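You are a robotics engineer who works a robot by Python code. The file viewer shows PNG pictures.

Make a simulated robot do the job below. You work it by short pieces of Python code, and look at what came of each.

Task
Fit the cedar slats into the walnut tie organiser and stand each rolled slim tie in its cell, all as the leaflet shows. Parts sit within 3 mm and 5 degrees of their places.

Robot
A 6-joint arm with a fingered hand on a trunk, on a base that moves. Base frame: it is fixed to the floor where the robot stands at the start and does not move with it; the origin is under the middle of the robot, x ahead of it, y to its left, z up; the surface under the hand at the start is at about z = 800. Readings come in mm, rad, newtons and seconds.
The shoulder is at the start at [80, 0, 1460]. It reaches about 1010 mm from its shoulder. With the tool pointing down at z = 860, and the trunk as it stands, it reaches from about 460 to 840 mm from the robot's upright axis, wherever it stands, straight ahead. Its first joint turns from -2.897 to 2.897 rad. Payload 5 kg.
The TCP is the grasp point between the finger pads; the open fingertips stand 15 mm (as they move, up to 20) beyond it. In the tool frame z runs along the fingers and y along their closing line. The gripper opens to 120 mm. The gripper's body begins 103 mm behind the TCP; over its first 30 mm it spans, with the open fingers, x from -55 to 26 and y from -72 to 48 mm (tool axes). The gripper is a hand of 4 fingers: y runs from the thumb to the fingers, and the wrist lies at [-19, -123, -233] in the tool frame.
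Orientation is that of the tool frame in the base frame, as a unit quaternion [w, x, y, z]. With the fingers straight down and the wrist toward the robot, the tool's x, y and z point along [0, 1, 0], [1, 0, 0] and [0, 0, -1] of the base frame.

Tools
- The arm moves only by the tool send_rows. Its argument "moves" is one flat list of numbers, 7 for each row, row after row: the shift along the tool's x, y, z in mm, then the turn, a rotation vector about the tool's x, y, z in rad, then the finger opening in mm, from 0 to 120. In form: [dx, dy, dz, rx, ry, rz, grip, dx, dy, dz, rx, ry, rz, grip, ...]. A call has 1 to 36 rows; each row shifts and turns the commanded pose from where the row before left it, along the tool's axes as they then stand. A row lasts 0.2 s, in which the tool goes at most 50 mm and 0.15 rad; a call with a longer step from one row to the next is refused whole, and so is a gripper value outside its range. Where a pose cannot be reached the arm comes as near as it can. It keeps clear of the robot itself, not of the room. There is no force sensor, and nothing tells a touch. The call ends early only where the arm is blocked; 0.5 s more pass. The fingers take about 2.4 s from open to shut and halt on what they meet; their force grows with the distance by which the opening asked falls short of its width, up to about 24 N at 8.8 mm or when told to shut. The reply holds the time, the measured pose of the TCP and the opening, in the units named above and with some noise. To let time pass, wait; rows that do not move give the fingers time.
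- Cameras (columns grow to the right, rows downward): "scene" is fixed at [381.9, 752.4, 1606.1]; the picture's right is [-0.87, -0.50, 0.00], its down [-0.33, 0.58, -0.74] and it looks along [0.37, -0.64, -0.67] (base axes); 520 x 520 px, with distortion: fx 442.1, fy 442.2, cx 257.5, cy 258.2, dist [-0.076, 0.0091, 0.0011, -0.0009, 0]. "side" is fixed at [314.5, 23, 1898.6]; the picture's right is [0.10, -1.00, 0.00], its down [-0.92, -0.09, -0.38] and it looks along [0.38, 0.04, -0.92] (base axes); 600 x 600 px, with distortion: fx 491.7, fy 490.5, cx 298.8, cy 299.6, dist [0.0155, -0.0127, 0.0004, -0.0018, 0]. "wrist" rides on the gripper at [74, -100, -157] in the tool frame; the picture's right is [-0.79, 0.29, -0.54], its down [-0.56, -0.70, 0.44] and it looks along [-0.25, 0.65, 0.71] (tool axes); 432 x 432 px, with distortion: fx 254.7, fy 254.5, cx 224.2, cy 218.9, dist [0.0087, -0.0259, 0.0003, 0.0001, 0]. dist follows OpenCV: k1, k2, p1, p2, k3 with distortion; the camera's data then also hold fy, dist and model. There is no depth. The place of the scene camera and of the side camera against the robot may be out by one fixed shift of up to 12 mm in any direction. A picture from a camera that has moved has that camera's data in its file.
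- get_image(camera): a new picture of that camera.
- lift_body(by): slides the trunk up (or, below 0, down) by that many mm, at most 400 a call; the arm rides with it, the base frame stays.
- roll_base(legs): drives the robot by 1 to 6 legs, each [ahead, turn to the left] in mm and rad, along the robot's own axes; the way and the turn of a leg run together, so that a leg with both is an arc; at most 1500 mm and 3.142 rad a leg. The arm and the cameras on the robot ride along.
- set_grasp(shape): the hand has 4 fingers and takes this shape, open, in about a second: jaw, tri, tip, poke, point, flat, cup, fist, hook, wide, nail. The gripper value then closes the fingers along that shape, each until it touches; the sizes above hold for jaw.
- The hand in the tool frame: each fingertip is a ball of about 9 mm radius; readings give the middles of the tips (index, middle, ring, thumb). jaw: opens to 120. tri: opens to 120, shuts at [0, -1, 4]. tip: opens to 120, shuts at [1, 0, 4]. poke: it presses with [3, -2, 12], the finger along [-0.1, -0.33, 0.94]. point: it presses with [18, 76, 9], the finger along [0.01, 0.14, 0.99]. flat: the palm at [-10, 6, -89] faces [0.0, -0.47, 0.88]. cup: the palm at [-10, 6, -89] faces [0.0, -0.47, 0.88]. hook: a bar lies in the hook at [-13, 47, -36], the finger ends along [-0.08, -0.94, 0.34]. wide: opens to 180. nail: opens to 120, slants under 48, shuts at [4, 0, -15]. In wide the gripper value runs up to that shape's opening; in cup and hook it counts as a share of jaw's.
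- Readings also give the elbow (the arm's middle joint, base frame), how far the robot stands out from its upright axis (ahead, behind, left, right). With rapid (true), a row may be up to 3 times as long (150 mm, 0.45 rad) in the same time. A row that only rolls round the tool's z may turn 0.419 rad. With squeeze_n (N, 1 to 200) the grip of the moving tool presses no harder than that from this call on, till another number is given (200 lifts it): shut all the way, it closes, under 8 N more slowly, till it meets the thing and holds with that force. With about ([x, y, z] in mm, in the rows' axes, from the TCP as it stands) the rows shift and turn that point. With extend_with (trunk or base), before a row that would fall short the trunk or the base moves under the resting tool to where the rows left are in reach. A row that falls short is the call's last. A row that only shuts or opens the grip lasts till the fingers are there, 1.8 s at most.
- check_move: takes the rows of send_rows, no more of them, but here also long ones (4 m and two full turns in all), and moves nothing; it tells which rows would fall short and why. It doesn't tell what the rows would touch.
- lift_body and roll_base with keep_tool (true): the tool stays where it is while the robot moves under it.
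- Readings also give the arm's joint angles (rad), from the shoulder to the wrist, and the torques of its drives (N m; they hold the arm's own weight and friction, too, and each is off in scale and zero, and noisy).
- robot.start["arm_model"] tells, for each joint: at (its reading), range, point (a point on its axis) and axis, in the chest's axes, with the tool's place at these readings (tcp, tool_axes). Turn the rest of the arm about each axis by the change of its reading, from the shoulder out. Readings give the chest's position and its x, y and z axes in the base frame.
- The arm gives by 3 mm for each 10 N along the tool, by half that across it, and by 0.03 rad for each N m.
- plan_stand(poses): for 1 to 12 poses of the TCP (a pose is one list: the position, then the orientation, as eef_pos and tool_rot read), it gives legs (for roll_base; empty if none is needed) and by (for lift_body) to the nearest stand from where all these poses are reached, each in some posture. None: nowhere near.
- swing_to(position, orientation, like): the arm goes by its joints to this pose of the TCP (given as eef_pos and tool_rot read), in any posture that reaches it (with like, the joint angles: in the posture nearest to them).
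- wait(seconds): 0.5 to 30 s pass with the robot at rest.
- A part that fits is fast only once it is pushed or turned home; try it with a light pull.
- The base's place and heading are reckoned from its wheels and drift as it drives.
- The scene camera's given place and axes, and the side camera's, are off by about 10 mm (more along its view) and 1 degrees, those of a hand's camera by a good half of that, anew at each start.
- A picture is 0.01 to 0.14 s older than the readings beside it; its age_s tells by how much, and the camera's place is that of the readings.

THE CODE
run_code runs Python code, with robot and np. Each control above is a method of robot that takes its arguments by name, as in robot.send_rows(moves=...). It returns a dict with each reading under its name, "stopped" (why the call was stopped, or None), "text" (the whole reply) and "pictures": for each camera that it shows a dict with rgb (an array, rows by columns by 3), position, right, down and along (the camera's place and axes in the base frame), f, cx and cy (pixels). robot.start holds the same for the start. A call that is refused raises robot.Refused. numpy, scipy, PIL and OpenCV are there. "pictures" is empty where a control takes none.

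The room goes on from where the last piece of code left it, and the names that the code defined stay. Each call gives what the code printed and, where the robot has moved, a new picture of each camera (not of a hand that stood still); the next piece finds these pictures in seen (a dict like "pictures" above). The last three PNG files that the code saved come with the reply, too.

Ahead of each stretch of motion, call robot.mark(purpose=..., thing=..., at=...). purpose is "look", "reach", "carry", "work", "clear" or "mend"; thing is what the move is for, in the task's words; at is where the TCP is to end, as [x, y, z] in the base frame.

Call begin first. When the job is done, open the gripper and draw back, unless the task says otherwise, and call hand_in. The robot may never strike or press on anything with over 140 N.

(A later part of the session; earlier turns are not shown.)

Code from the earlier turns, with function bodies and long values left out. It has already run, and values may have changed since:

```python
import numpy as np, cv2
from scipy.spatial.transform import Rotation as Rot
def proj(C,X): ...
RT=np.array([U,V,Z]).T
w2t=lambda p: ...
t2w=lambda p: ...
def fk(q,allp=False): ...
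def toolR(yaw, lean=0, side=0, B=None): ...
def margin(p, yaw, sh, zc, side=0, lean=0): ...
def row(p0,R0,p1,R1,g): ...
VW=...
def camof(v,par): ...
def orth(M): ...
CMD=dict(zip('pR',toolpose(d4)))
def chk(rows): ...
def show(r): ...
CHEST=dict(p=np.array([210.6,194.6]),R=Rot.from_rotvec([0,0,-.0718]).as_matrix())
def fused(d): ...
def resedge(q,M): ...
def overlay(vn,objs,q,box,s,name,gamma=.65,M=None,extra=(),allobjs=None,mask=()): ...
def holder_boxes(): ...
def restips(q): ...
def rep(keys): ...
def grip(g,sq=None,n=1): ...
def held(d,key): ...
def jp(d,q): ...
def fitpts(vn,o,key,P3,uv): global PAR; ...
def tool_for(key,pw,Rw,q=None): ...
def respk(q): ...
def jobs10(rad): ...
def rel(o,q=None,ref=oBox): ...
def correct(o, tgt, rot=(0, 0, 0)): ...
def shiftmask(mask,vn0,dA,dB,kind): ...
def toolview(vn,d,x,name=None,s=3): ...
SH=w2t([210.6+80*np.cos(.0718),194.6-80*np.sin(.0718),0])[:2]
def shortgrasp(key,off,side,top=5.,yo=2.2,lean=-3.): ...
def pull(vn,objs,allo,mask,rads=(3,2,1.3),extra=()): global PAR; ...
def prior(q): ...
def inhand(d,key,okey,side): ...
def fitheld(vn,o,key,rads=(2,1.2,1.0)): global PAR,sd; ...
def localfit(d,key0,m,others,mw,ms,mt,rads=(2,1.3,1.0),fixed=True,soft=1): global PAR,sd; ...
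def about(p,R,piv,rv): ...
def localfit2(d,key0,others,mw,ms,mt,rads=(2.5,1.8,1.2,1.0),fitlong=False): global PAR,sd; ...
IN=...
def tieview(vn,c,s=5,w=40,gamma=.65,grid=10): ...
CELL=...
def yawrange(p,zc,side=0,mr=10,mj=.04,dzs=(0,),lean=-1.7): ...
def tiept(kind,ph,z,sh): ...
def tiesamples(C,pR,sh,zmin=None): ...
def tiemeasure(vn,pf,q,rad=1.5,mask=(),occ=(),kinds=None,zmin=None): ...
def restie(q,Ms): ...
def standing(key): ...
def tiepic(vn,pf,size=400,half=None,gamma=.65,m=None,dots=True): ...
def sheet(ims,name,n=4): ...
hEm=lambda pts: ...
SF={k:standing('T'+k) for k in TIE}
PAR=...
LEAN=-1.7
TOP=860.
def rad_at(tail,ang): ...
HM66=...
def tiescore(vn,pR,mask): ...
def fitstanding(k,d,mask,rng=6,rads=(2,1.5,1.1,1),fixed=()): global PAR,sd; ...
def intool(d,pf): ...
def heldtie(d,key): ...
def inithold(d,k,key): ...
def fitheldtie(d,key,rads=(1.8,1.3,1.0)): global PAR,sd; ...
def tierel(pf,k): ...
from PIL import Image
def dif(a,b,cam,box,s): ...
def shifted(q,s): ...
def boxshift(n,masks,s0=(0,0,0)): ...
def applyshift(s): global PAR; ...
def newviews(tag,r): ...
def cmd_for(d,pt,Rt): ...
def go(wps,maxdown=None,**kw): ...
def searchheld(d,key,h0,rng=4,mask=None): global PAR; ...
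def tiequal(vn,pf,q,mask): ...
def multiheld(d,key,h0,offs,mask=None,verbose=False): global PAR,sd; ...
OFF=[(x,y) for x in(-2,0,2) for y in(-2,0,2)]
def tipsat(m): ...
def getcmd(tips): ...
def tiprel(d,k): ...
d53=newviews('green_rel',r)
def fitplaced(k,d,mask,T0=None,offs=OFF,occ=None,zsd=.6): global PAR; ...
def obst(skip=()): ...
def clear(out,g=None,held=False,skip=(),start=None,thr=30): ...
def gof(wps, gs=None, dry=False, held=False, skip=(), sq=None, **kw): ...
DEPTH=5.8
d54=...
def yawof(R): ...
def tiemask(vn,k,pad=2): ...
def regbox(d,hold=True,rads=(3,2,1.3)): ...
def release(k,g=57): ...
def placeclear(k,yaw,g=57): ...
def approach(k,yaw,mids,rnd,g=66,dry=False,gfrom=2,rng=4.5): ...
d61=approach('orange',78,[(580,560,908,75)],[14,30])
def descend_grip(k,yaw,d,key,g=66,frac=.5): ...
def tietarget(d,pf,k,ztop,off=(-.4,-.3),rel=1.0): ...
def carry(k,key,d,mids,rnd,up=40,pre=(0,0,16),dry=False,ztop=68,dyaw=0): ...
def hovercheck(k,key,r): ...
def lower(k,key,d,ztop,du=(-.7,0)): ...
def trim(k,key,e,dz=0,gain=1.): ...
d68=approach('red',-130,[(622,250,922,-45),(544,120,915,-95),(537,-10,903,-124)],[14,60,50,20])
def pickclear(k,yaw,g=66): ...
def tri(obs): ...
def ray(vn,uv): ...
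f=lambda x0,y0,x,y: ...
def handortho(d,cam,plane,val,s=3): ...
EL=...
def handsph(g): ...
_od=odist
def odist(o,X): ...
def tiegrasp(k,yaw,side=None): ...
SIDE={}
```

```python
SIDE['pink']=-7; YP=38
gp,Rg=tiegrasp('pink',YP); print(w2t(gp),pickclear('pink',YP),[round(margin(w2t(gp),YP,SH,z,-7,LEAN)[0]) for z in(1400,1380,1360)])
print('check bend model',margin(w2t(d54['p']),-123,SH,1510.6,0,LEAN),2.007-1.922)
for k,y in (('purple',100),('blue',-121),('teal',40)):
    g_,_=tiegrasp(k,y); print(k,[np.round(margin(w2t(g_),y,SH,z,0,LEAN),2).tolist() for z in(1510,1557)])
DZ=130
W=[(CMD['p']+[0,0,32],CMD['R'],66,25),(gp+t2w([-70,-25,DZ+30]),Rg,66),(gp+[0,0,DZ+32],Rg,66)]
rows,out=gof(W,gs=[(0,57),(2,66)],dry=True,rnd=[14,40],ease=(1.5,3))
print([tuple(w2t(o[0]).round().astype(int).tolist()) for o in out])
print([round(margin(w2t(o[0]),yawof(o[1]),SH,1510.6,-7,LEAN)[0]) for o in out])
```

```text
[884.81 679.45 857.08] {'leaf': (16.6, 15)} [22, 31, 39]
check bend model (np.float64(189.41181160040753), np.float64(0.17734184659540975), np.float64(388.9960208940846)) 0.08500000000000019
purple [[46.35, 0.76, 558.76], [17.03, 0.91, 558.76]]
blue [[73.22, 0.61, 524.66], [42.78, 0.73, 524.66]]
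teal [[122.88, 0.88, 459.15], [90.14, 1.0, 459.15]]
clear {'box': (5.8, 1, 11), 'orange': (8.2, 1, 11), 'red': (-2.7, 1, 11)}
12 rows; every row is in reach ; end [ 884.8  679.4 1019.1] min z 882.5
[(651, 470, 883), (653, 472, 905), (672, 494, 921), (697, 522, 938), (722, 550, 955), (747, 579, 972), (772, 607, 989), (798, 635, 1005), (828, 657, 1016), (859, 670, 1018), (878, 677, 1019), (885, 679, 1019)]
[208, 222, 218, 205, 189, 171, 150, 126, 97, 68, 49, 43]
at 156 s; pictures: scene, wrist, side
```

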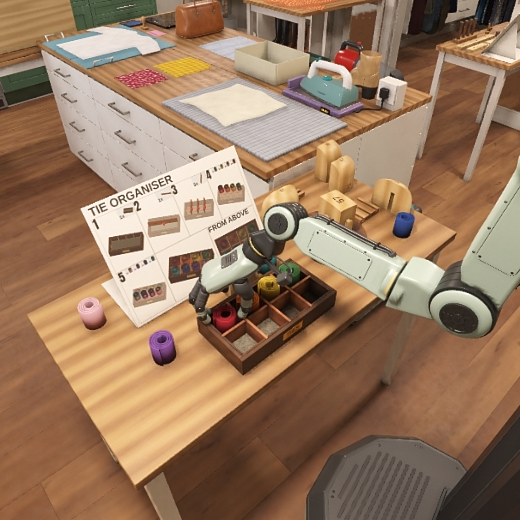

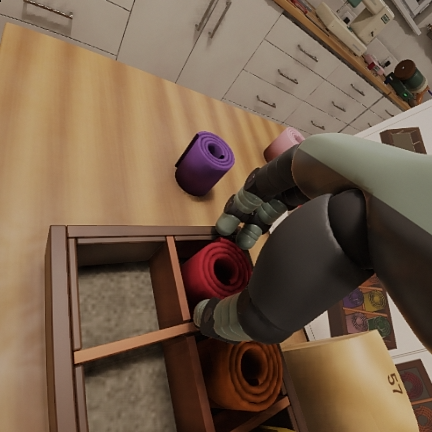

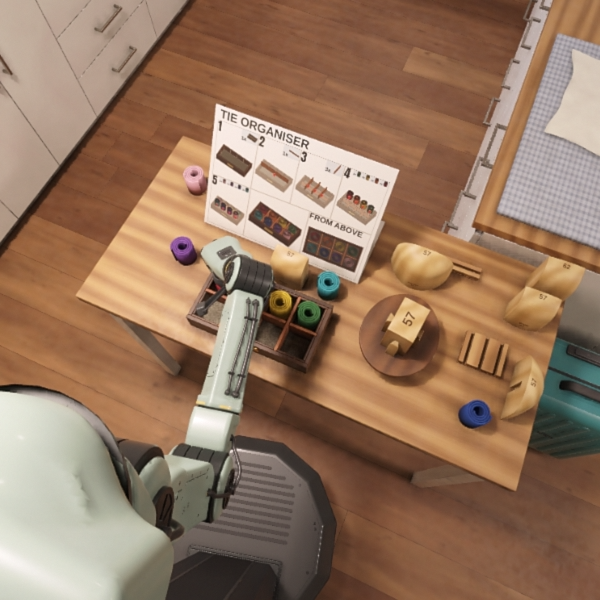

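```python
print([ (j['range']) for j in robot.start['arm_model']['joints']] if 'joints' in robot.start['arm_model'] else robot.start['arm_model'])
def testpose(p,R,via):
    P=[(CMD['p'],CMD['R'])]+via+[(p,R)]; rows=[row(P[i][0],P[i][1],P[i+1][0],P[i+1][1],57) for i in range(len(P)-1)]
    return chk(np.array(rows))[:150]
via=[(t2w([640,480,930]),toolR(0,LEAN)),(t2w([610,400,880]),toolR(-70,LEAN))]
for h in (-20,0,17,30,45):
    p=CELL['pink']+[0,0,h]; print(h,round(margin(p,-112.6,SH,1510.6,-7,LEAN)[1],3),testpose(t2w(p),toolR(-112.6,LEAN,-7),via))
```

```text
{'at': [0.8519, 0.48241, 0.0, 2.0354, 0.52133, -2.00032, -0.50527], 'range': [[-2.86234, 2.86234], [-1.15192, 2.16421], [0.0, 0.0], [0.03491, 2.56563], [-2.86234, 2.86234], [-2.00713, 2.00713], [-3.00197, 3.00197]], 'point': [[79.9, 0.2, 105.1], [79.9, 0.2, 0.1], [117.2, -42.5, -108.1], [226.9, -167.8, -342.6], [289.4, -239.2, -276.9], [378.3, -340.8, -89.3], [420.5, -340.8, -145.2]], 'axis': [[0.0001, -0.0001, -1.0], [-0.7525, -0.6586, 0.0], [0.0, 0.0, 0.0], [-0.7525, -0.6586, 0.0], [0.3847, -0.4395, 0.8117], [-0.3863, -0.8753, -0.2909], [0.602, -0.0003, -0.7985]], 'slides': [False, False, False, False, False, False, False], 'tcp': [501.3, -321.5, -322.3], 'tool_axes': [[-0.0002, 1.0, -0.0006], [1.0, 0.0002, 0.0002], [0.0002, -0.0006, -1.0]]}
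-20 0.091 every row is in reach
0 0.037 would fall short: row 3 (row 3: joint 5 at its end (1 is at the shoulder); short by 42.0 mm and 0.227 rad; no clear posture reaches the last pose from
17 -0.007 would fall short: row 3 (row 3: joint 5 at its end (1 is at the shoulder); short by 57.0 mm and 0.314 rad; no clear posture reaches the last pose from
30 -0.04 would fall short: row 3 (row 3: joint 5 at its end (1 is at the shoulder); short by 66.0 mm and 0.367 rad; no clear posture reaches the last pose from
45 -0.078 would fall short: row 3 (row 3: joint 5 at its end (1 is at the shoulder); short by 76.0 mm and 0.419 rad; no clear posture reaches the last pose from
at 156 s; pictures: scene, wrist, side
```

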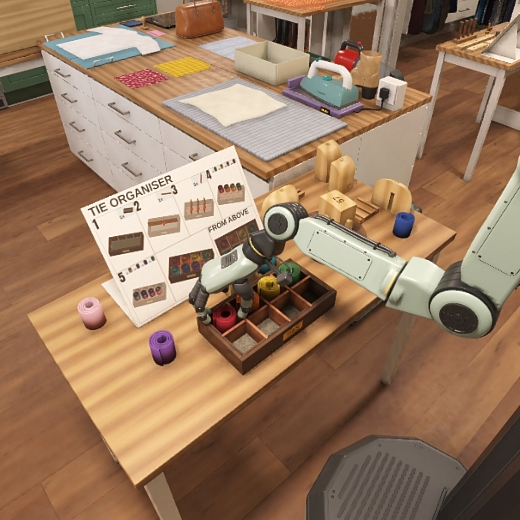

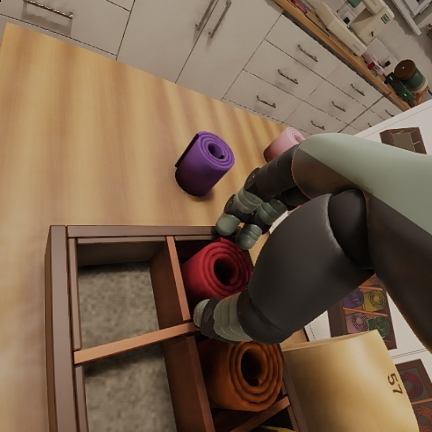

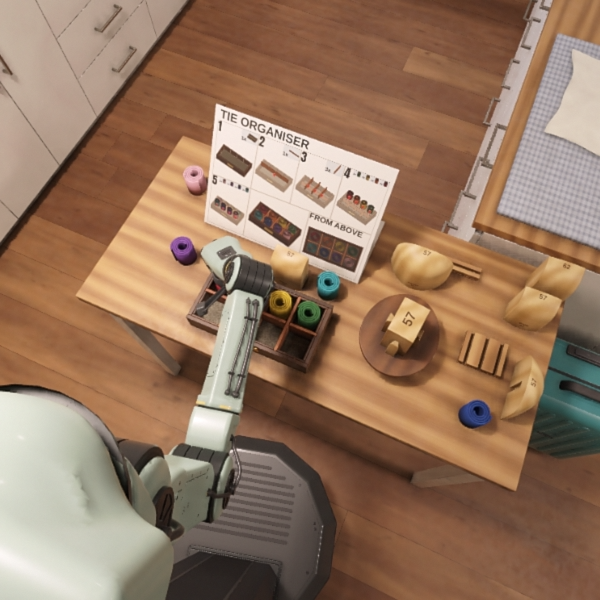

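```python
from scipy.optimize import least_squares
def ik(p,R,zc,q0):
    idx=[0,1,3,4,5,6]
    def res(x):
        q=np.zeros(7); q[idx]=x; pf,Rf=fk(q)
        return np.r_[CHEST['R']@(pf+[-.4,-.5,-.6])+np.r_[CHEST['p'],zc]-p,200*Rot.from_matrix(CHEST['R']@orth(Rf)@R.T).as_rotvec()]
    s=least_squares(res,np.array(q0)[idx]); q=np.zeros(7); q[idx]=s.x; return q,np.sqrt(2*s.cost)
qY=d54['r']['joint angles']
print(ik(d54['p'],d54['R'],1510.6,qY),qY)
for h in (-20,-10,0): print(h,ik(t2w(CELL['pink']+[0,0,h]),toolR(-112.6,LEAN,-7),1510.6,qY)[0][5])
for h in (-16,-12,-8,-4): print(h,testpose(t2w(CELL['pink']+[0,0,h]),toolR(-112.6,LEAN,-7),via)[:30])
def tiegrasp(k,yaw):
    side=SIDE.get(k,0); dl=DLEAN.get(k,0)
    T=PAR['T'+k]; tl=np.degrees(T[3]); rf=(rad_at(tl,yaw+19)+rad_at(tl,yaw-19))/2; rt=rad_at(tl,yaw+180)
    y0=-.5+((rt+9)-np.sqrt((rf+9)**2-121))/2; R=toolR(yaw,LEAN+dl,side)
    return t2w([T[0],T[1],TOP-DEPTH-abs(side)*.1-abs(dl)*.5])-R@np.array([0,y0,3.8]),R
DLEAN={}
print('wrist for +5 lean',w2t(toolR(0,5)@[0,-123,-233]),w2t(toolR(0,0)@[0,-123,-233]))
for y,s,dl in [(38,-7,0),(45,-9,0),(50,-11,0),(38,-7,4),(38,-7,-4),(45,-9,-4),(45,-9,4),(30,-3,4),(30,-3,-4),(50,-11,-4),(50,-11,4)]:
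    SIDE['pink']=s; DLEAN['pink']=dl; gp,Rg=tiegrasp('pink',y); Rp=Rot.from_rotvec([0,0,np.radians(82.6+126.8)]).as_matrix()@Rg
    print(y,s,dl,'reach',[round(margin(w2t(gp),y,SH,z,s,LEAN+dl)[0]) for z in(1380,1340)],'q6 margin',round(2.007+ik(t2w(CELL['pink']+[0,0,17]),Rp,1558,qY)[0][5],3),pickclear('pink',y))
```

```text
(array([ 0.43,  0.02,  0.  ,  1.69, -0.66, -1.92,  1.8 ]), np.float64(2.9493552035128307e-13)) [0.429, 0.019, 0.0, 1.688, -0.658, -1.922, 1.798]
-20 -2.017666506154333
-10 -2.044202054879937
0 -2.070311400809489
-16 would fall short: row 3 (row 3
-12 would fall short: row 3 (row 3
-8 would fall short: row 3 (row 3
-4 would fall short: row 3 (row 3
wrist for +5 lean [-102.22    0.    242.83] [-123.    0.  233.]
38 -7 0 reach [31, 46] q6 margin 0.017 {'leaf': (16.6, 15)}
45 -9 0 reach [31, 46] q6 margin 0.044 {'leaf': (15.4, 15)}
50 -11 0 reach [31, 47] q6 margin 0.06 {'leaf': (15.7, 15)}
38 -7 4 reach [18, 33] q6 margin 0.039 {'leaf': (16.4, 15)}
38 -7 -4 reach [40, 57] q6 margin -0.002 {'leaf': (16.1, 15)}
45 -9 -4 reach [40, 56] q6 margin 0.026 {'leaf': (13.8, 15)}
45 -9 4 reach [19, 33] q6 margin 0.064 {'leaf': (16.3, 15)}
30 -3 4 reach [18, 33] q6 margin 0.025 {'leaf': (13.1, 15)}
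30 -3 -4 reach [41, 57] q6 margin -0.021 {'leaf': (13.0, 16)}
50 -11 -4 reach [40, 56] q6 margin 0.043 {'leaf': (13.4, 15)}
50 -11 4 reach [20, 34] q6 margin 0.078 {'leaf': (17.3, 15)}
at 156 s; pictures: scene, wrist, side
```

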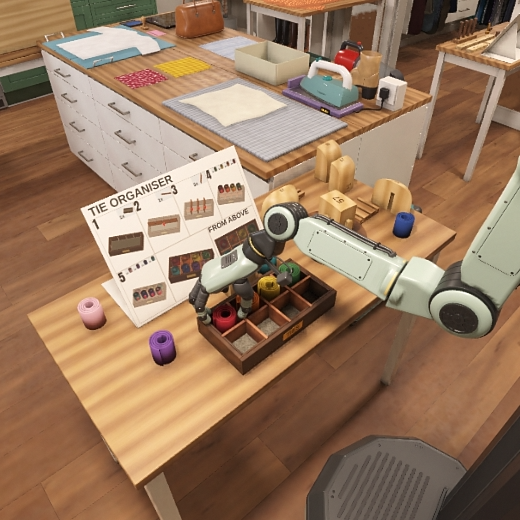

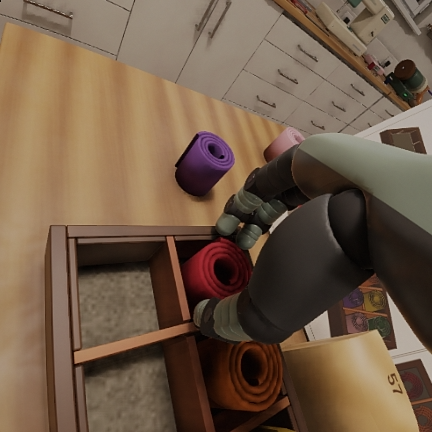

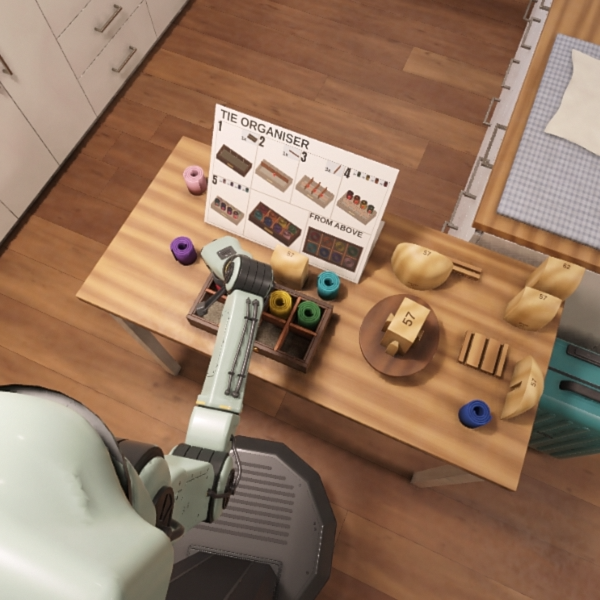

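```python
SIDE['pink']=-10.5; DLEAN['pink']=1.5; YP=49
gp,Rg=tiegrasp('pink',YP); Rp=Rot.from_rotvec([0,0,np.radians(82.6+126.8)]).as_matrix()@Rg
print(w2t(gp),pickclear('pink',YP),margin(w2t(gp),YP,SH,1375,-10.5,LEAN+1.5),2.007+ik(t2w(CELL['pink']+[0,0,17]),Rp,1558,qY)[0][5])
print('depths',860-(gp+np.array([[11,32,4.6],[-11,32,4.6],[0,-34,3.7]])@Rg.T)[:,2])
DZ=135
W=[(CMD['p']+[0,0,32],CMD['R'],66,25),(gp+t2w([-70,-25,DZ+30]),Rg,66),(gp+[0,0,DZ+34],Rg,66)]
robot.mark(purpose='reach',thing='pink tie',at=[float(x) for x in gp])
r=gof(W,gs=[(0,57),(2,66)],rnd=[12,40],ease=(1.5,3))
d74=newviews('highP',r)
print(clear([(d74['p']-[0,0,z],d74['R'],66) for z in np.arange(10,DZ+35,8)],start=dict(p=d74['p'],R=d74['R'],g=66)))
fitstanding('pink',d74,HM66,rng=4.5); print(intool(d74,SF['pink']))
Image.fromarray(tiepic(d74['vn'],SF['pink'],500,half=40)).save('/tmp/t.png')
```

```text
[884.86 679.38 856.13] {'leaf': (15.8, 15)} (np.float64(28.678864814697704), np.float64(1.1898294780457968), np.float64(658.6329701219746)) 0.06435717533411678
depths [10.28  6.28  7.63]
clear {'box': (5.8, 1, 11), 'orange': (8.2, 1, 11), 'red': (-2.7, 1, 11)}
12 rows; every row is in reach ; end [ 884.9  679.4 1025.1] min z 882.6
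t 158.4 tcp(table) [ 883.   681.2 1023.3] err [-1.9  1.8 -1.8] rot err mrad [-3.6  5.7  1.4] w 64.4 stopped None
  tips [[12.0, 41.3, 5.7], [-11.9, 42.3, 5.0], [-33.3, -9.3, -66.0], [-0.5, -43.6, 3.6]] q [-0.281, 0.792, 0.0, 0.906, 0.066, -1.035, -0.405] chest z 1510.6 tq [0.95, 31.07, 0.96, 6.72, 0.2, 1.67, 0.07]
clear {'leaf': (17.4, 19, 12), 'pink': (4.0, 20, 1)}
None
pink [ 887.76  680.41  859.63 -126.58] moved [ 1.36  0.31 -0.37  0.23] cost 14.7 302
[ 26.18   3.96 161.83]
at 158 s; pictures: scene, wrist, side, t.png
```

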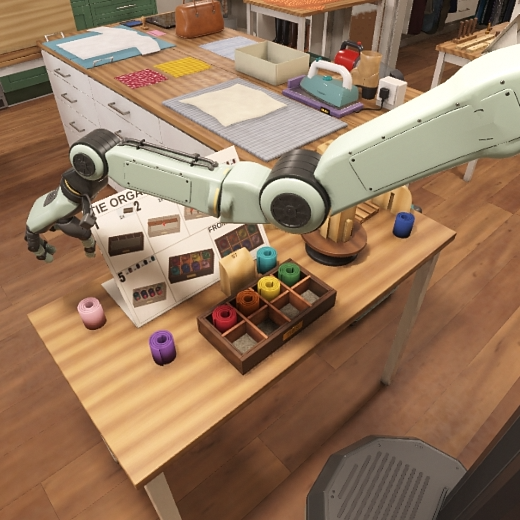

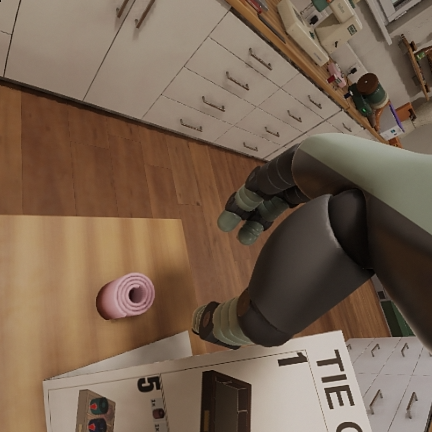

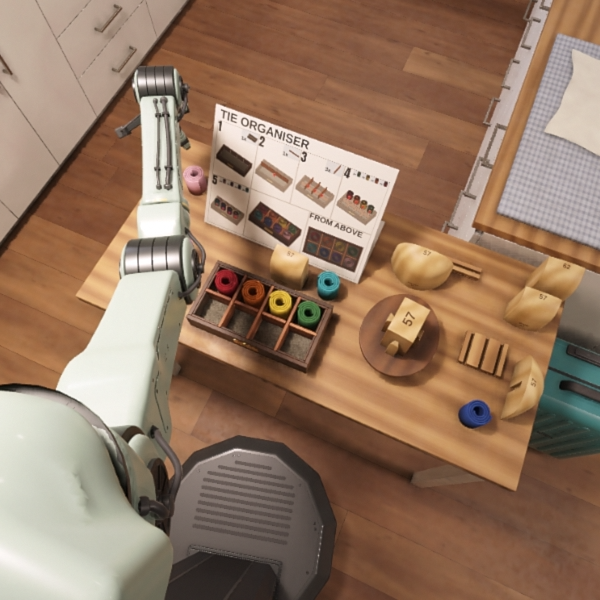

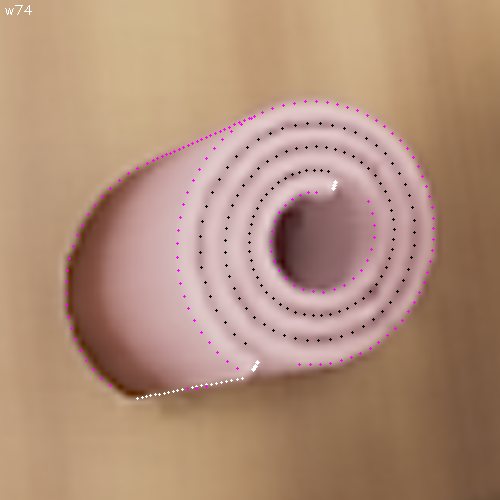

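```python
r=robot.lift_body(by=-DZ); CMD['p']=CMD['p']+[0,0,-DZ]; show(r)
pc,Rc=getcmd(r['fingertips']); print('cmd diff',w2t(pc-CMD['p']),Rot.from_matrix(Rc@CMD['R'].T).as_rotvec()*1000)
CMD.update(p=pc,R=Rc)
d75=newviews('aboveP',r); fitstanding('pink',d75,HM66,rng=3); print(intool(d75,SF['pink']))
clear([(d75['p']-[0,0,z],d75['R'],66) for z in np.arange(4,33,4)],start=dict(p=d75['p'],R=d75['R'],g=66))
Image.fromarray(tiepic(d75['vn'],SF['pink'],500,half=60)).save('/tmp/t.png')
```

```text
t 160.5 tcp(table) [882.4 680.5 889.9] err [-2.5  1.1 -0.2] rot err mrad [-0.6  1.   3.6] w 64.4 stopped None
  tips [[12.0, 41.3, 5.7], [-11.9, 42.3, 5.0], [-33.3, -9.3, -66.0], [-0.5, -43.6, 3.6]] q [-0.281, 0.791, 0.0, 0.901, 0.068, -1.026, -0.408] chest z 1378.3 tq [1.15, 31.18, 1.44, 6.31, 0.23, 1.77, 0.16]
n 24 res [0.19 0.14 0.14]
cmd diff [-2.8   1.08 -2.02] [-0.7  3.4  3.1]
pink [ 885.61  679.81  860.85 -126.5 ] moved [-2.14 -0.6   1.21  0.09] cost 28.3 280
[ 2.9   2.12 29.  ]
clear {'leaf': (17.0, 5, 12), 'pink': (4.4, 7, 1)}
at 161 s; pictures: scene, wrist, side, t.png
```

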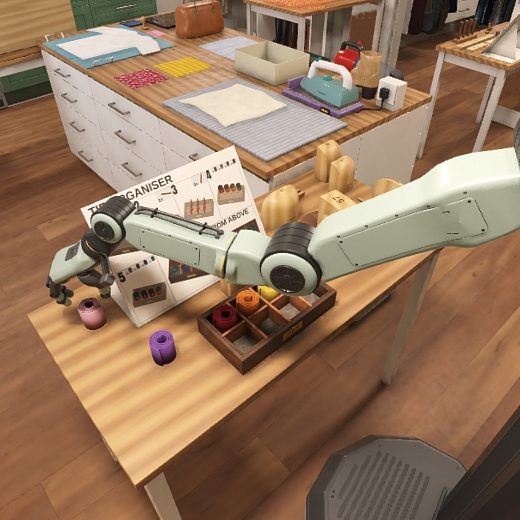

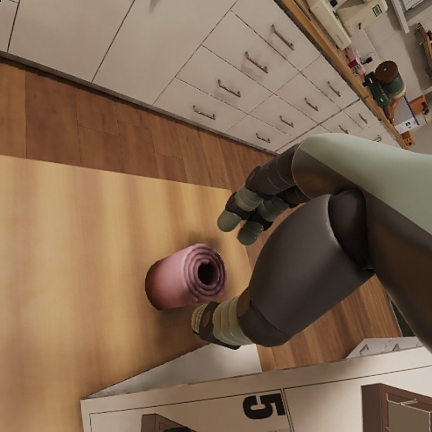

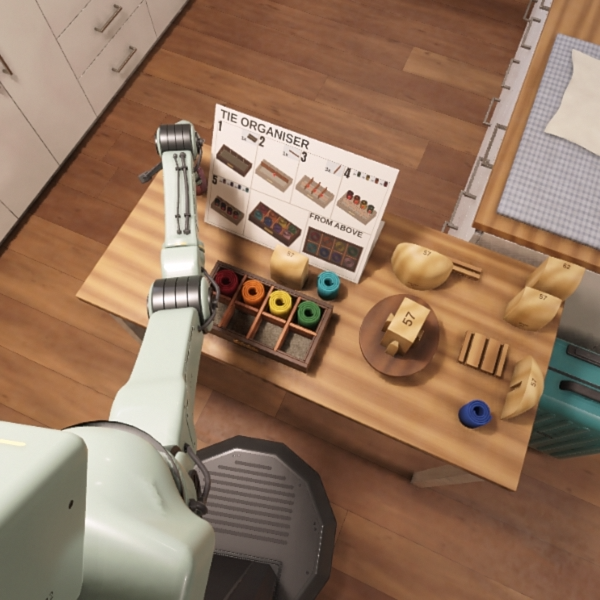

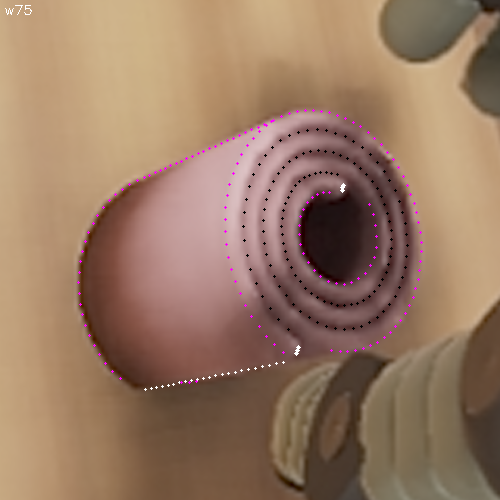

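```python
def descend_grip(k,yaw,d,key,g=66,frac=.7,dz=0):
    gp,Rg=tiegrasp(k,yaw); gp=gp+[0,0,dz]; p,R=cmd_for(d,gp,Rg); p=gp+frac*(p-gp); st=w2t(p-CMD['p']); print('step',st); assert np.linalg.norm(st)<40 and st[2]<0 and np.allclose(d['cmd']['p'],CMD['p'])
    want=Rg.T@(t2w([*PAR['T'+k][:2],860+dz])-gp)
    r=gof([(p,R,g,12)],skip=(k,),ease=(1,2)); d1=newviews('at'+k,r); fitstanding(k,d1,HM66,rng=1.5); t=intool(d1,SF[k]); print('in tool',t,'wanted',want); e=t-want
    if abs(e[0])<2.5 and -2.2<e[2]<1.7 and abs(e[1])<3:
        r=grip(0,sq=8); d2=newviews('grip'+k,r); inithold(d1,k,key); pf=multiheld(d2,key,PAR[key],OFF)
        Image.fromarray(tiepic(d2['vn'],pf,500,half=60)).save('/tmp/t.png'); return d2
    print('NOT GRIPPED'); return d1
d77=descend_grip('pink',YP,d75,'hP',dz=1.2)
```

```text
step [  1.82  -0.9  -32.02]
clear {'leaf': (16.4, 5, 15)}
5 rows; every row is in reach ; end [883.9 679.6 856.1] min z 856.1
t 162.0 tcp(table) [884.8 679.1 857.3] err [ 1.  -0.5  1.2] rot err mrad [-0.9 -1.5 -1.4] w 64.4 stopped None
  tips [[12.0, 41.3, 5.7], [-11.9, 42.3, 5.0], [-33.3, -9.3, -66.0], [-0.5, -43.6, 3.6]] q [-0.276, 0.798, 0.0, 0.798, 0.073, -0.927, -0.414] chest z 1378.3 tq [0.84, 31.08, 1.51, 6.44, 0.13, 1.65, 0.09]
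pink [ 886.12  679.76  860.5  -127.02] moved [ 0.51 -0.05 -0.34 -0.53] cost 23.0 240
in tool [-0.04  2.09 -2.2 ] wanted [-1.38  1.57 -3.67]
t 163.7 tcp(table) [885.1 679.2 856.8] err [ 1.2 -0.4  0.7] rot err mrad [-0.9 -1.5 -1.4] w 45.5 stopped None
  tips [[10.6, 30.5, 5.4], [-12.0, 32.2, 4.9], [-33.3, -8.2, -72.3], [0.3, -34.0, 4.4]] q [-0.276, 0.799, 0.0, 0.792, 0.073, -0.923, -0.414] chest z 1378.3 tq [1.17, 31.64, 1.19, 6.42, 0.03, 1.53, 0.19]
hP qual 242.4 [-0.78 -1.27 -2.49  0.23 10.53 94.36]
at 164 s; pictures: scene, wrist, side, t.png
```

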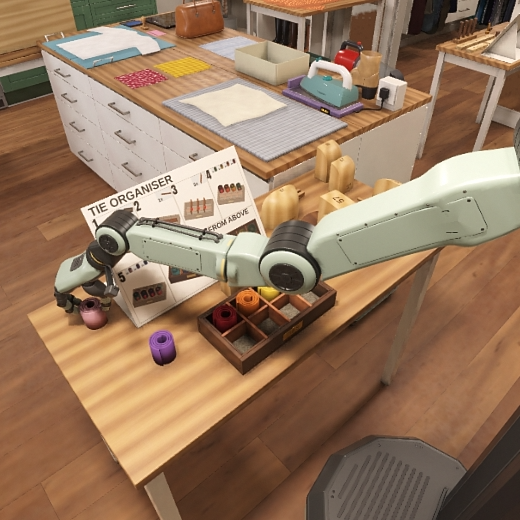

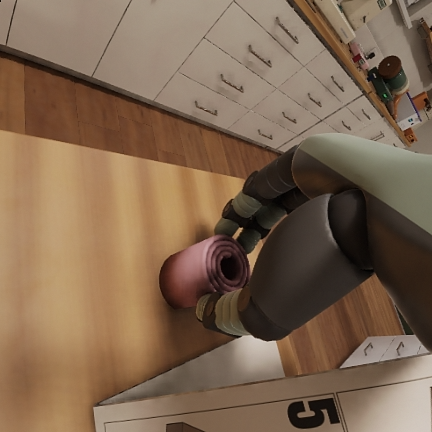

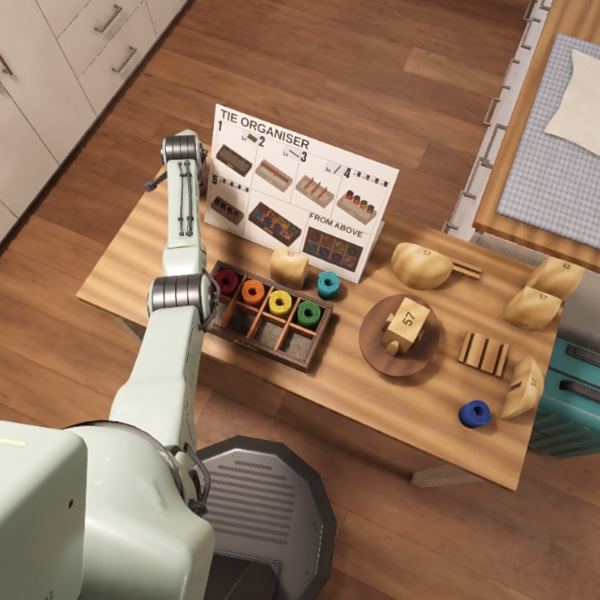

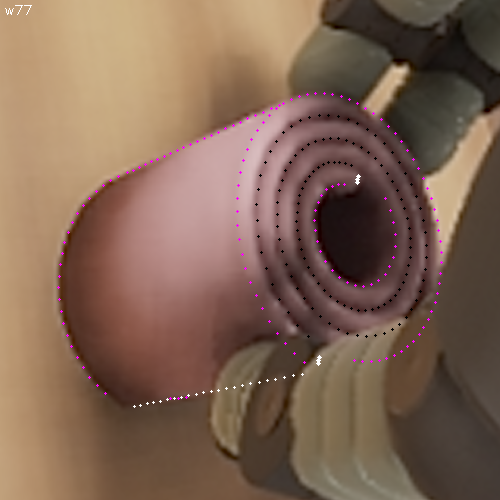

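```python
up=d77['r']['trunk travel left (down, up)'][1]; print(up)
pf=heldtie(d77,'hP'); pt,Rt=tietarget(d77,pf,'pink',19,off=(0,0),rel=.6); print(w2t(pt),yawof(Rt),2.007+ik(pt,Rt,1558,qY)[0][5])
robot.mark(purpose='carry',thing='pink tie',at=[float(x) for x in pt])
by=up-2
r=robot.lift_body(by=by); CMD['p']=CMD['p']+[0,0,by]; show(r)
pc,Rc=getcmd(r['fingertips']); print('cmd diff',w2t(pc-CMD['p']),Rot.from_matrix(Rc@CMD['R'].T).as_rotvec()*1000, r['trunk travel left (down, up)'])
CMD.update(p=pc,R=Rc)
d78=newviews('liftP',r); pf=multiheld(d78,'hP',PAR['hP'],[(0,0),(0,1.5),(0,-1.5)])
Image.fromarray(tiepic(d78['vn'],pf,500,half=60)).save('/tmp/t.png')
```

```text
185.0
[585.24 263.11 872.42] -101.88874521905883 0.06463733123626869
t 166.5 tcp(table) [ 885.4  679.  1040.1] err [ 1.5 -0.5  1. ] rot err mrad [-0.9 -1.5 -1.4] w 45.9 stopped None
  tips [[12.1, 30.7, 4.9], [-12.0, 32.2, 4.9], [-34.2, -4.8, -77.9], [0.6, -34.3, 3.2]] q [-0.276, 0.798, 0.0, 0.803, 0.073, -0.934, -0.414] chest z 1557.7 tq [1.62, 30.9, 1.67, 6.15, 0.03, 1.58, 0.06]
n 24 res [0.18 0.14 0.12]
cmd diff [ 1.01 -1.09  1.63] [ 0.45  0.18 -0.99] [-838.0, 2.0]
hP qual 236.9 [-0.48 -1.08 -2.68  0.69 10.52 94.16]
at 166 s; pictures: scene, wrist, side, t.png
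```

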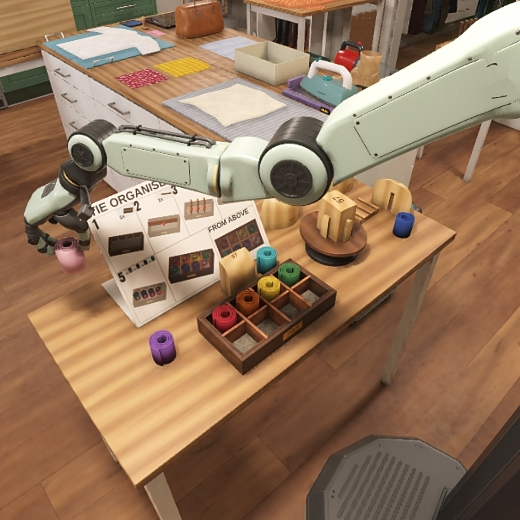

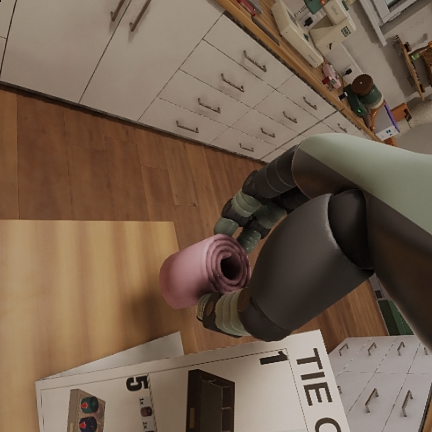

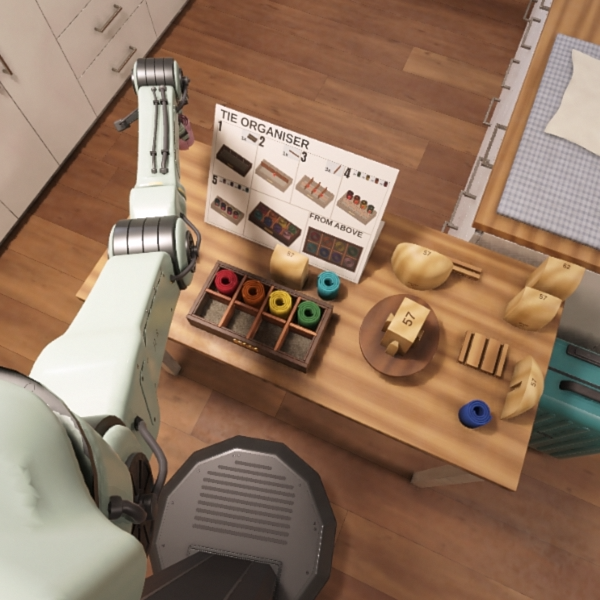

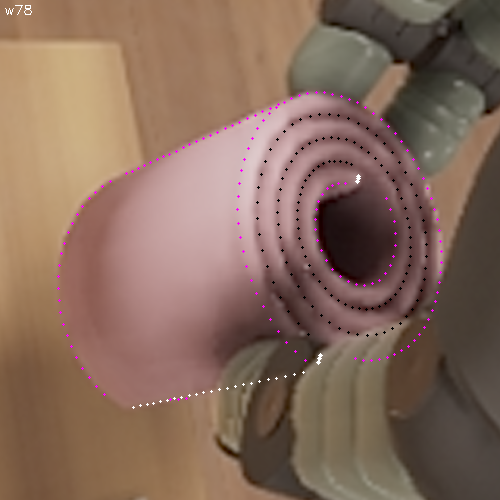

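```python
def tiepose(d,key,P,tail):
    # tool pose that holds the tie upright with its top centre at P (table) and the tail at 'tail' deg
    p,R=heldtie(d,key)(PAR); pj,Rj=jp(d,PAR); dR=RT@Rot.from_rotvec([0,0,np.radians(tail)]).as_matrix()@R.T; return t2w(P)+dR@(pj-p),dR@Rj
cP=CELL['pink']; TF=82.6
for h,dy in ((67,20),(67,25),(67,30),(45,10),(45,15),(30,0),(30,5),(19,0)):
    p_,R_=tiepose(d78,'hP',cP+[0,0,h],TF+dy); print(h,dy,round(2.007+ik(p_,R_,1558.6,qY)[0][5],3))
W=[(*tiepose(d78,'hP',[790,640,1015],TF+135),0),(*tiepose(d78,'hP',[640,470,955],TF+75),0),(*tiepose(d78,'hP',[590,310,934],TF+36),0),(*tiepose(d78,'hP',cP+[0,0,67],TF+24),0,25)]
rows,out=gof(W,dry=True,held=True,skip=('pink',),rnd=[50,60,25],ease=(2,3))
q0=d78['r']['joint angles']
for o in out:
    q0,_=ik(o[0],o[1],1558.6,q0); print(w2t(o[0]).round(0),round(yawof(o[1])),q0.round(2))
```

```text
67 20 0.102
67 25 0.148
67 30 0.196
45 10 0.071
45 15 0.111
30 0 0.038
30 5 0.072
19 0 0.067
clear {'box': (7.6, 21, 37), 'green': (23.3, 19, 26), 'yellow': (12.1, 17, 26), 'orange': (13.3, 15, 25), 'red': (18.9, 14, 37)}
21 rows; every row is in reach ; end [585.3 262.8 920.3] min z 920.3
[ 875.  675. 1038.] 47 [-1.41  1.07  0.   -0.35 -0.4   0.1  -0.28]
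[ 847.  663. 1029.] 43 [-2.57  1.23  0.   -1.33 -0.96  1.07 -0.01]
[ 815.  649. 1019.] 36 [-3.77  1.28  0.   -2.15 -1.61  1.99  0.41]
[ 789.  632. 1011.] 30 [-4.99  1.25  0.   -2.86 -2.36  2.85  0.98]
[ 765.  611. 1002.] 23 [-6.23  1.15  0.   -3.48 -3.2   3.66  1.69]
[746. 590. 994.] 16 [-7.49  1.    0.   -4.04 -4.11  4.42  2.53]
[729. 569. 987.] 9 [-8.76  0.8   0.   -4.55 -5.09  5.12  3.51]
[711. 549. 980.] 1 [-10.05   0.55   0.    -5.03  -6.14   5.75   4.6 ]
[693. 529. 973.] -6 [-11.34   0.28   0.    -5.48  -7.23   6.33   5.82]
[675. 509. 966.] -13 [-12.65  -0.03   0.    -5.9   -8.37   6.84   7.14]
[659. 486. 959.] -20 [-13.96  -0.38   0.    -6.3   -9.54   7.29   8.57]
[644. 463. 953.] -27 [-15.25  -0.75   0.    -6.68 -10.73   7.68  10.09]
[632. 437. 949.] -34 [-16.52  -1.15   0.    -7.04 -11.93   8.02  11.7 ]
[622. 410. 945.] -41 [-17.76  -1.57   0.    -7.4  -13.14   8.31  13.38]
[613. 381. 941.] -48 [-18.96  -2.01   0.    -7.73 -14.35   8.55  15.12]
[604. 352. 937.] -55 [-20.09  -2.47   0.    -8.06 -15.56   8.75  16.92]
[595. 324. 933.] -62 [-21.18  -2.95   0.    -8.38 -16.77   8.93  18.78]
[590. 298. 929.] -69 [-22.19  -3.43   0.    -8.71 -17.97   9.08  20.69]
[587. 278. 924.] -74 [-23.16  -3.9    0.    -9.05 -19.16   9.21  22.64]
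[586. 267. 921.] -76 [-24.09  -4.38   0.    -9.41 -20.36   9.35  24.6 ]
[585. 263. 920.] -77 [-25.02  -4.85   0.    -9.77 -21.55   9.48  26.58]
at 166 s; pictures: scene, wrist, side
```

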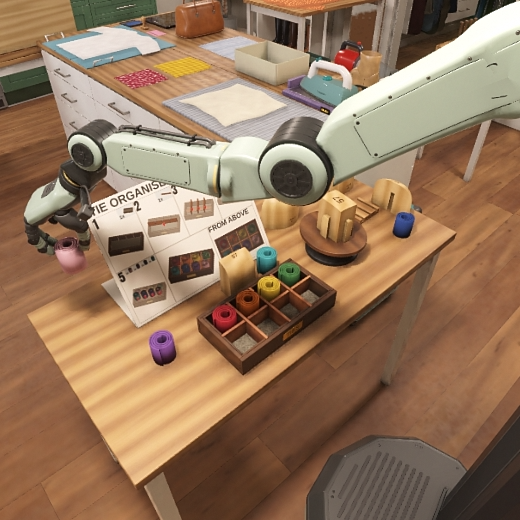

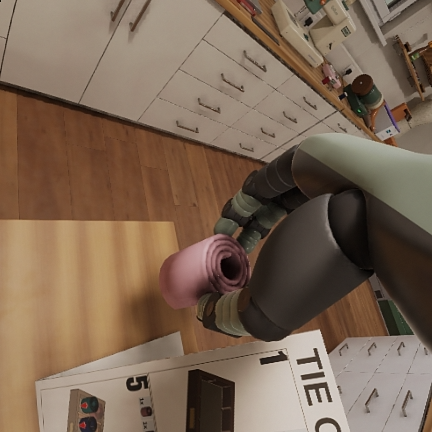

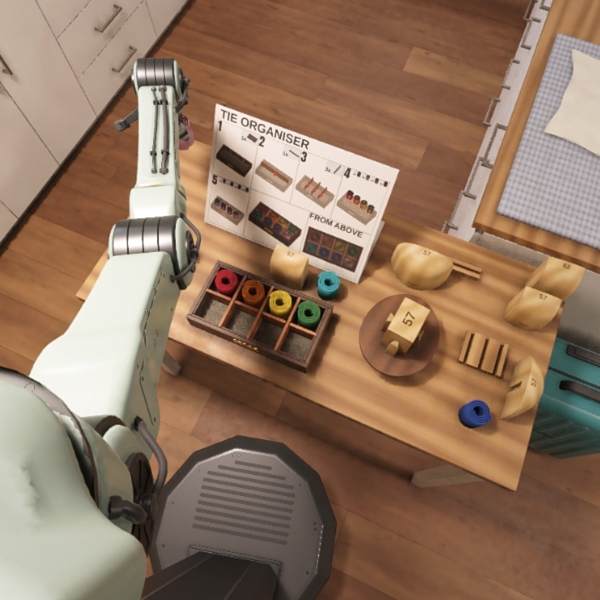

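```python
q0=np.array(robot.start['arm_model']['at'])
print(fused(d78)[0]-d78['p'])
qq_=d78['r']['joint angles']
for o in out:
    qq_,_=ik(o[0],o[1],1558.6,qq_); print(w2t(o[0]).round(0),round(yawof(o[1])),qq_.round(2))
# which one-letter globals do my helpers rely on?
import types,builtins
used=set()
def names(c):
    import dis
    for i in dis.get_instructions(c):
        if i.opname=='LOAD_GLOBAL': used.add(i.argval)
    for k_ in c.co_consts:
        if isinstance(k_,types.CodeType): names(k_)
for v_ in list(globals().values()):
    if isinstance(v_,types.FunctionType) and v_.__globals__ is globals(): names(v_.__code__)
print(sorted(n_ for n_ in used if len(n_)<=4 and not hasattr(builtins,n_)))
```

```text
[0. 0. 0.]
[ 875.  675. 1038.] 47 [-0.28  0.75  0.    0.88  0.05 -0.96 -0.37]
[ 847.  663. 1029.] 43 [-0.31  0.64  0.    1.06 -0.03 -1.03 -0.24]
[ 815.  649. 1019.] 36 [-0.34  0.54  0.    1.22 -0.13 -1.09 -0.09]
[ 789.  632. 1011.] 30 [-0.37  0.45  0.    1.33 -0.23 -1.14  0.06]
[ 765.  611. 1002.] 23 [-0.39  0.38  0.    1.42 -0.31 -1.19  0.21]
[746. 590. 994.] 16 [-0.41  0.33  0.    1.48 -0.39 -1.24  0.34]
[729. 569. 987.] 9 [-0.42  0.28  0.    1.52 -0.46 -1.3   0.47]
[711. 549. 980.] 1 [-0.43  0.24  0.    1.56 -0.52 -1.36  0.59]
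[693. 529. 973.] -6 [-0.45  0.21  0.    1.59 -0.57 -1.42  0.71]
[675. 509. 966.] -13 [-0.45  0.17  0.    1.61 -0.62 -1.49  0.82]
[659. 486. 959.] -20 [-0.45  0.14  0.    1.64 -0.65 -1.55  0.92]
[644. 463. 953.] -27 [-0.44  0.11  0.    1.65 -0.67 -1.61  1.02]
[632. 437. 949.] -34 [-0.42  0.08  0.    1.67 -0.68 -1.67  1.1 ]
[622. 410. 945.] -41 [-0.39  0.06  0.    1.68 -0.69 -1.71  1.17]
[613. 381. 941.] -48 [-0.34  0.04  0.    1.7  -0.69 -1.76  1.24]
[604. 352. 937.] -55 [-0.29  0.02  0.    1.71 -0.69 -1.79  1.3 ]
[595. 324. 933.] -62 [-0.23  0.01  0.    1.71 -0.69 -1.83  1.35]
[590. 298. 929.] -69 [-0.17  0.    0.    1.71 -0.68 -1.85  1.4 ]
[587. 278. 924.] -74 [-0.11  0.    0.    1.69 -0.67 -1.86  1.44]
[586. 267. 921.] -76 [-0.08  0.01  0.    1.68 -0.67 -1.87  1.46]
[585. 263. 920.] -77 [-0.07  0.01  0.    1.68 -0.67 -1.87  1.47]
['AM', 'BM', 'C0', 'CELL', 'CMD', 'Cs', 'HM0', 'HM48', 'HM66', 'IN', 'Ja', 'Jp', 'KEYS', 'LEAN', 'LOG', 'MNT', 'MNTp', 'MOD', 'NV', 'OBS', 'OFF', 'PAR', 'PK10', 'Q0', 'RT', 'Rb', 'Rot', 'SF', 'SH', 'SIDE', 'TAIL', 'TIPS', 'TOP', 'VW', '_go', '_od', 'adj', 'ast', 'camR', 'cams', 'chk', 'crop', 'cv2', 'd5', 'fk', 'g_of', 'gi', 'gof', 'grab', 'grip', 'held', 'ik', 'jp', 'mk', 'np', 'oBox', 'oL10', 'oLB', 'obst', 'orth', 'plan', 'pose', 'proj', 'pull', 'q0', 'ray', 're', 'rel', 'rep', 'row', 'sd', 'show', 'snap', 'st', 't2w', 'tipc', 'tri', 'used', 'w2t']
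at 166 s; pictures: none, as the robot has not moved
```

```python
W=[(*tiepose(d78,'hP',[790,640,1015],TF+135),0),(*tiepose(d78,'hP',[640,470,960],TF+75),0),(*tiepose(d78,'hP',[588,310,938],TF+36),0),(*tiepose(d78,'hP',cP+[0,0,68],TF+23),0,25)]
r=gof(W,held=True,skip=('pink',),rnd=[50,60,25],ease=(2,3))
d79=hovercheck('pink','hP',r)
overlay(d79['vn'],IN,PAR,(0,150,300,432),3,'/tmp/o.png')
```

```text
clear {'box': (8.6, 21, 37), 'green': (24.1, 20, 26), 'yellow': (16.3, 17, 26), 'orange': (17.8, 15, 25), 'red': (23.6, 14, 37)}
21 rows; every row is in reach ; end [585.3 262.7 921.3] min z 921.3
t 171.1 tcp(table) [586.3 261.3 919.2] err [ 1.  -1.4 -2.1] rot err mrad [ 5.6 -2.3 -3.4] w 46.7 stopped None
  tips [[12.1, 30.7, 4.9], [-12.0, 31.8, 4.4], [-34.2, -4.8, -77.9], [0.6, -34.3, 3.2]] q [-0.061, 0.014, 0.0, 1.67, -0.663, -1.873, 1.478] chest z 1557.8 tq [0.38, 14.21, 1.48, 5.15, -1.58, 0.02, 0.23]
w79 [ 1.96 -4.42 -1.71 -0.94 -1.12  0.76] 57.604211160853566 450
hP qual 223.6 [ 0.4  -1.46 -2.8   0.01  8.43 94.81]
pink top rel cell/rim [ 1.8  -1.82 66.11] bottom [ 0.28 -2.38  9.13] tilt deg [1.53 0.56] tail 105.6
tips rel cell [[17.9, -31.5, 56.6], [-5.2, -37.0, 61.3], [-5.2, 30.2, 60.0]]
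at 171 s; pictures: scene, wrist, side, t.png, o.png
```

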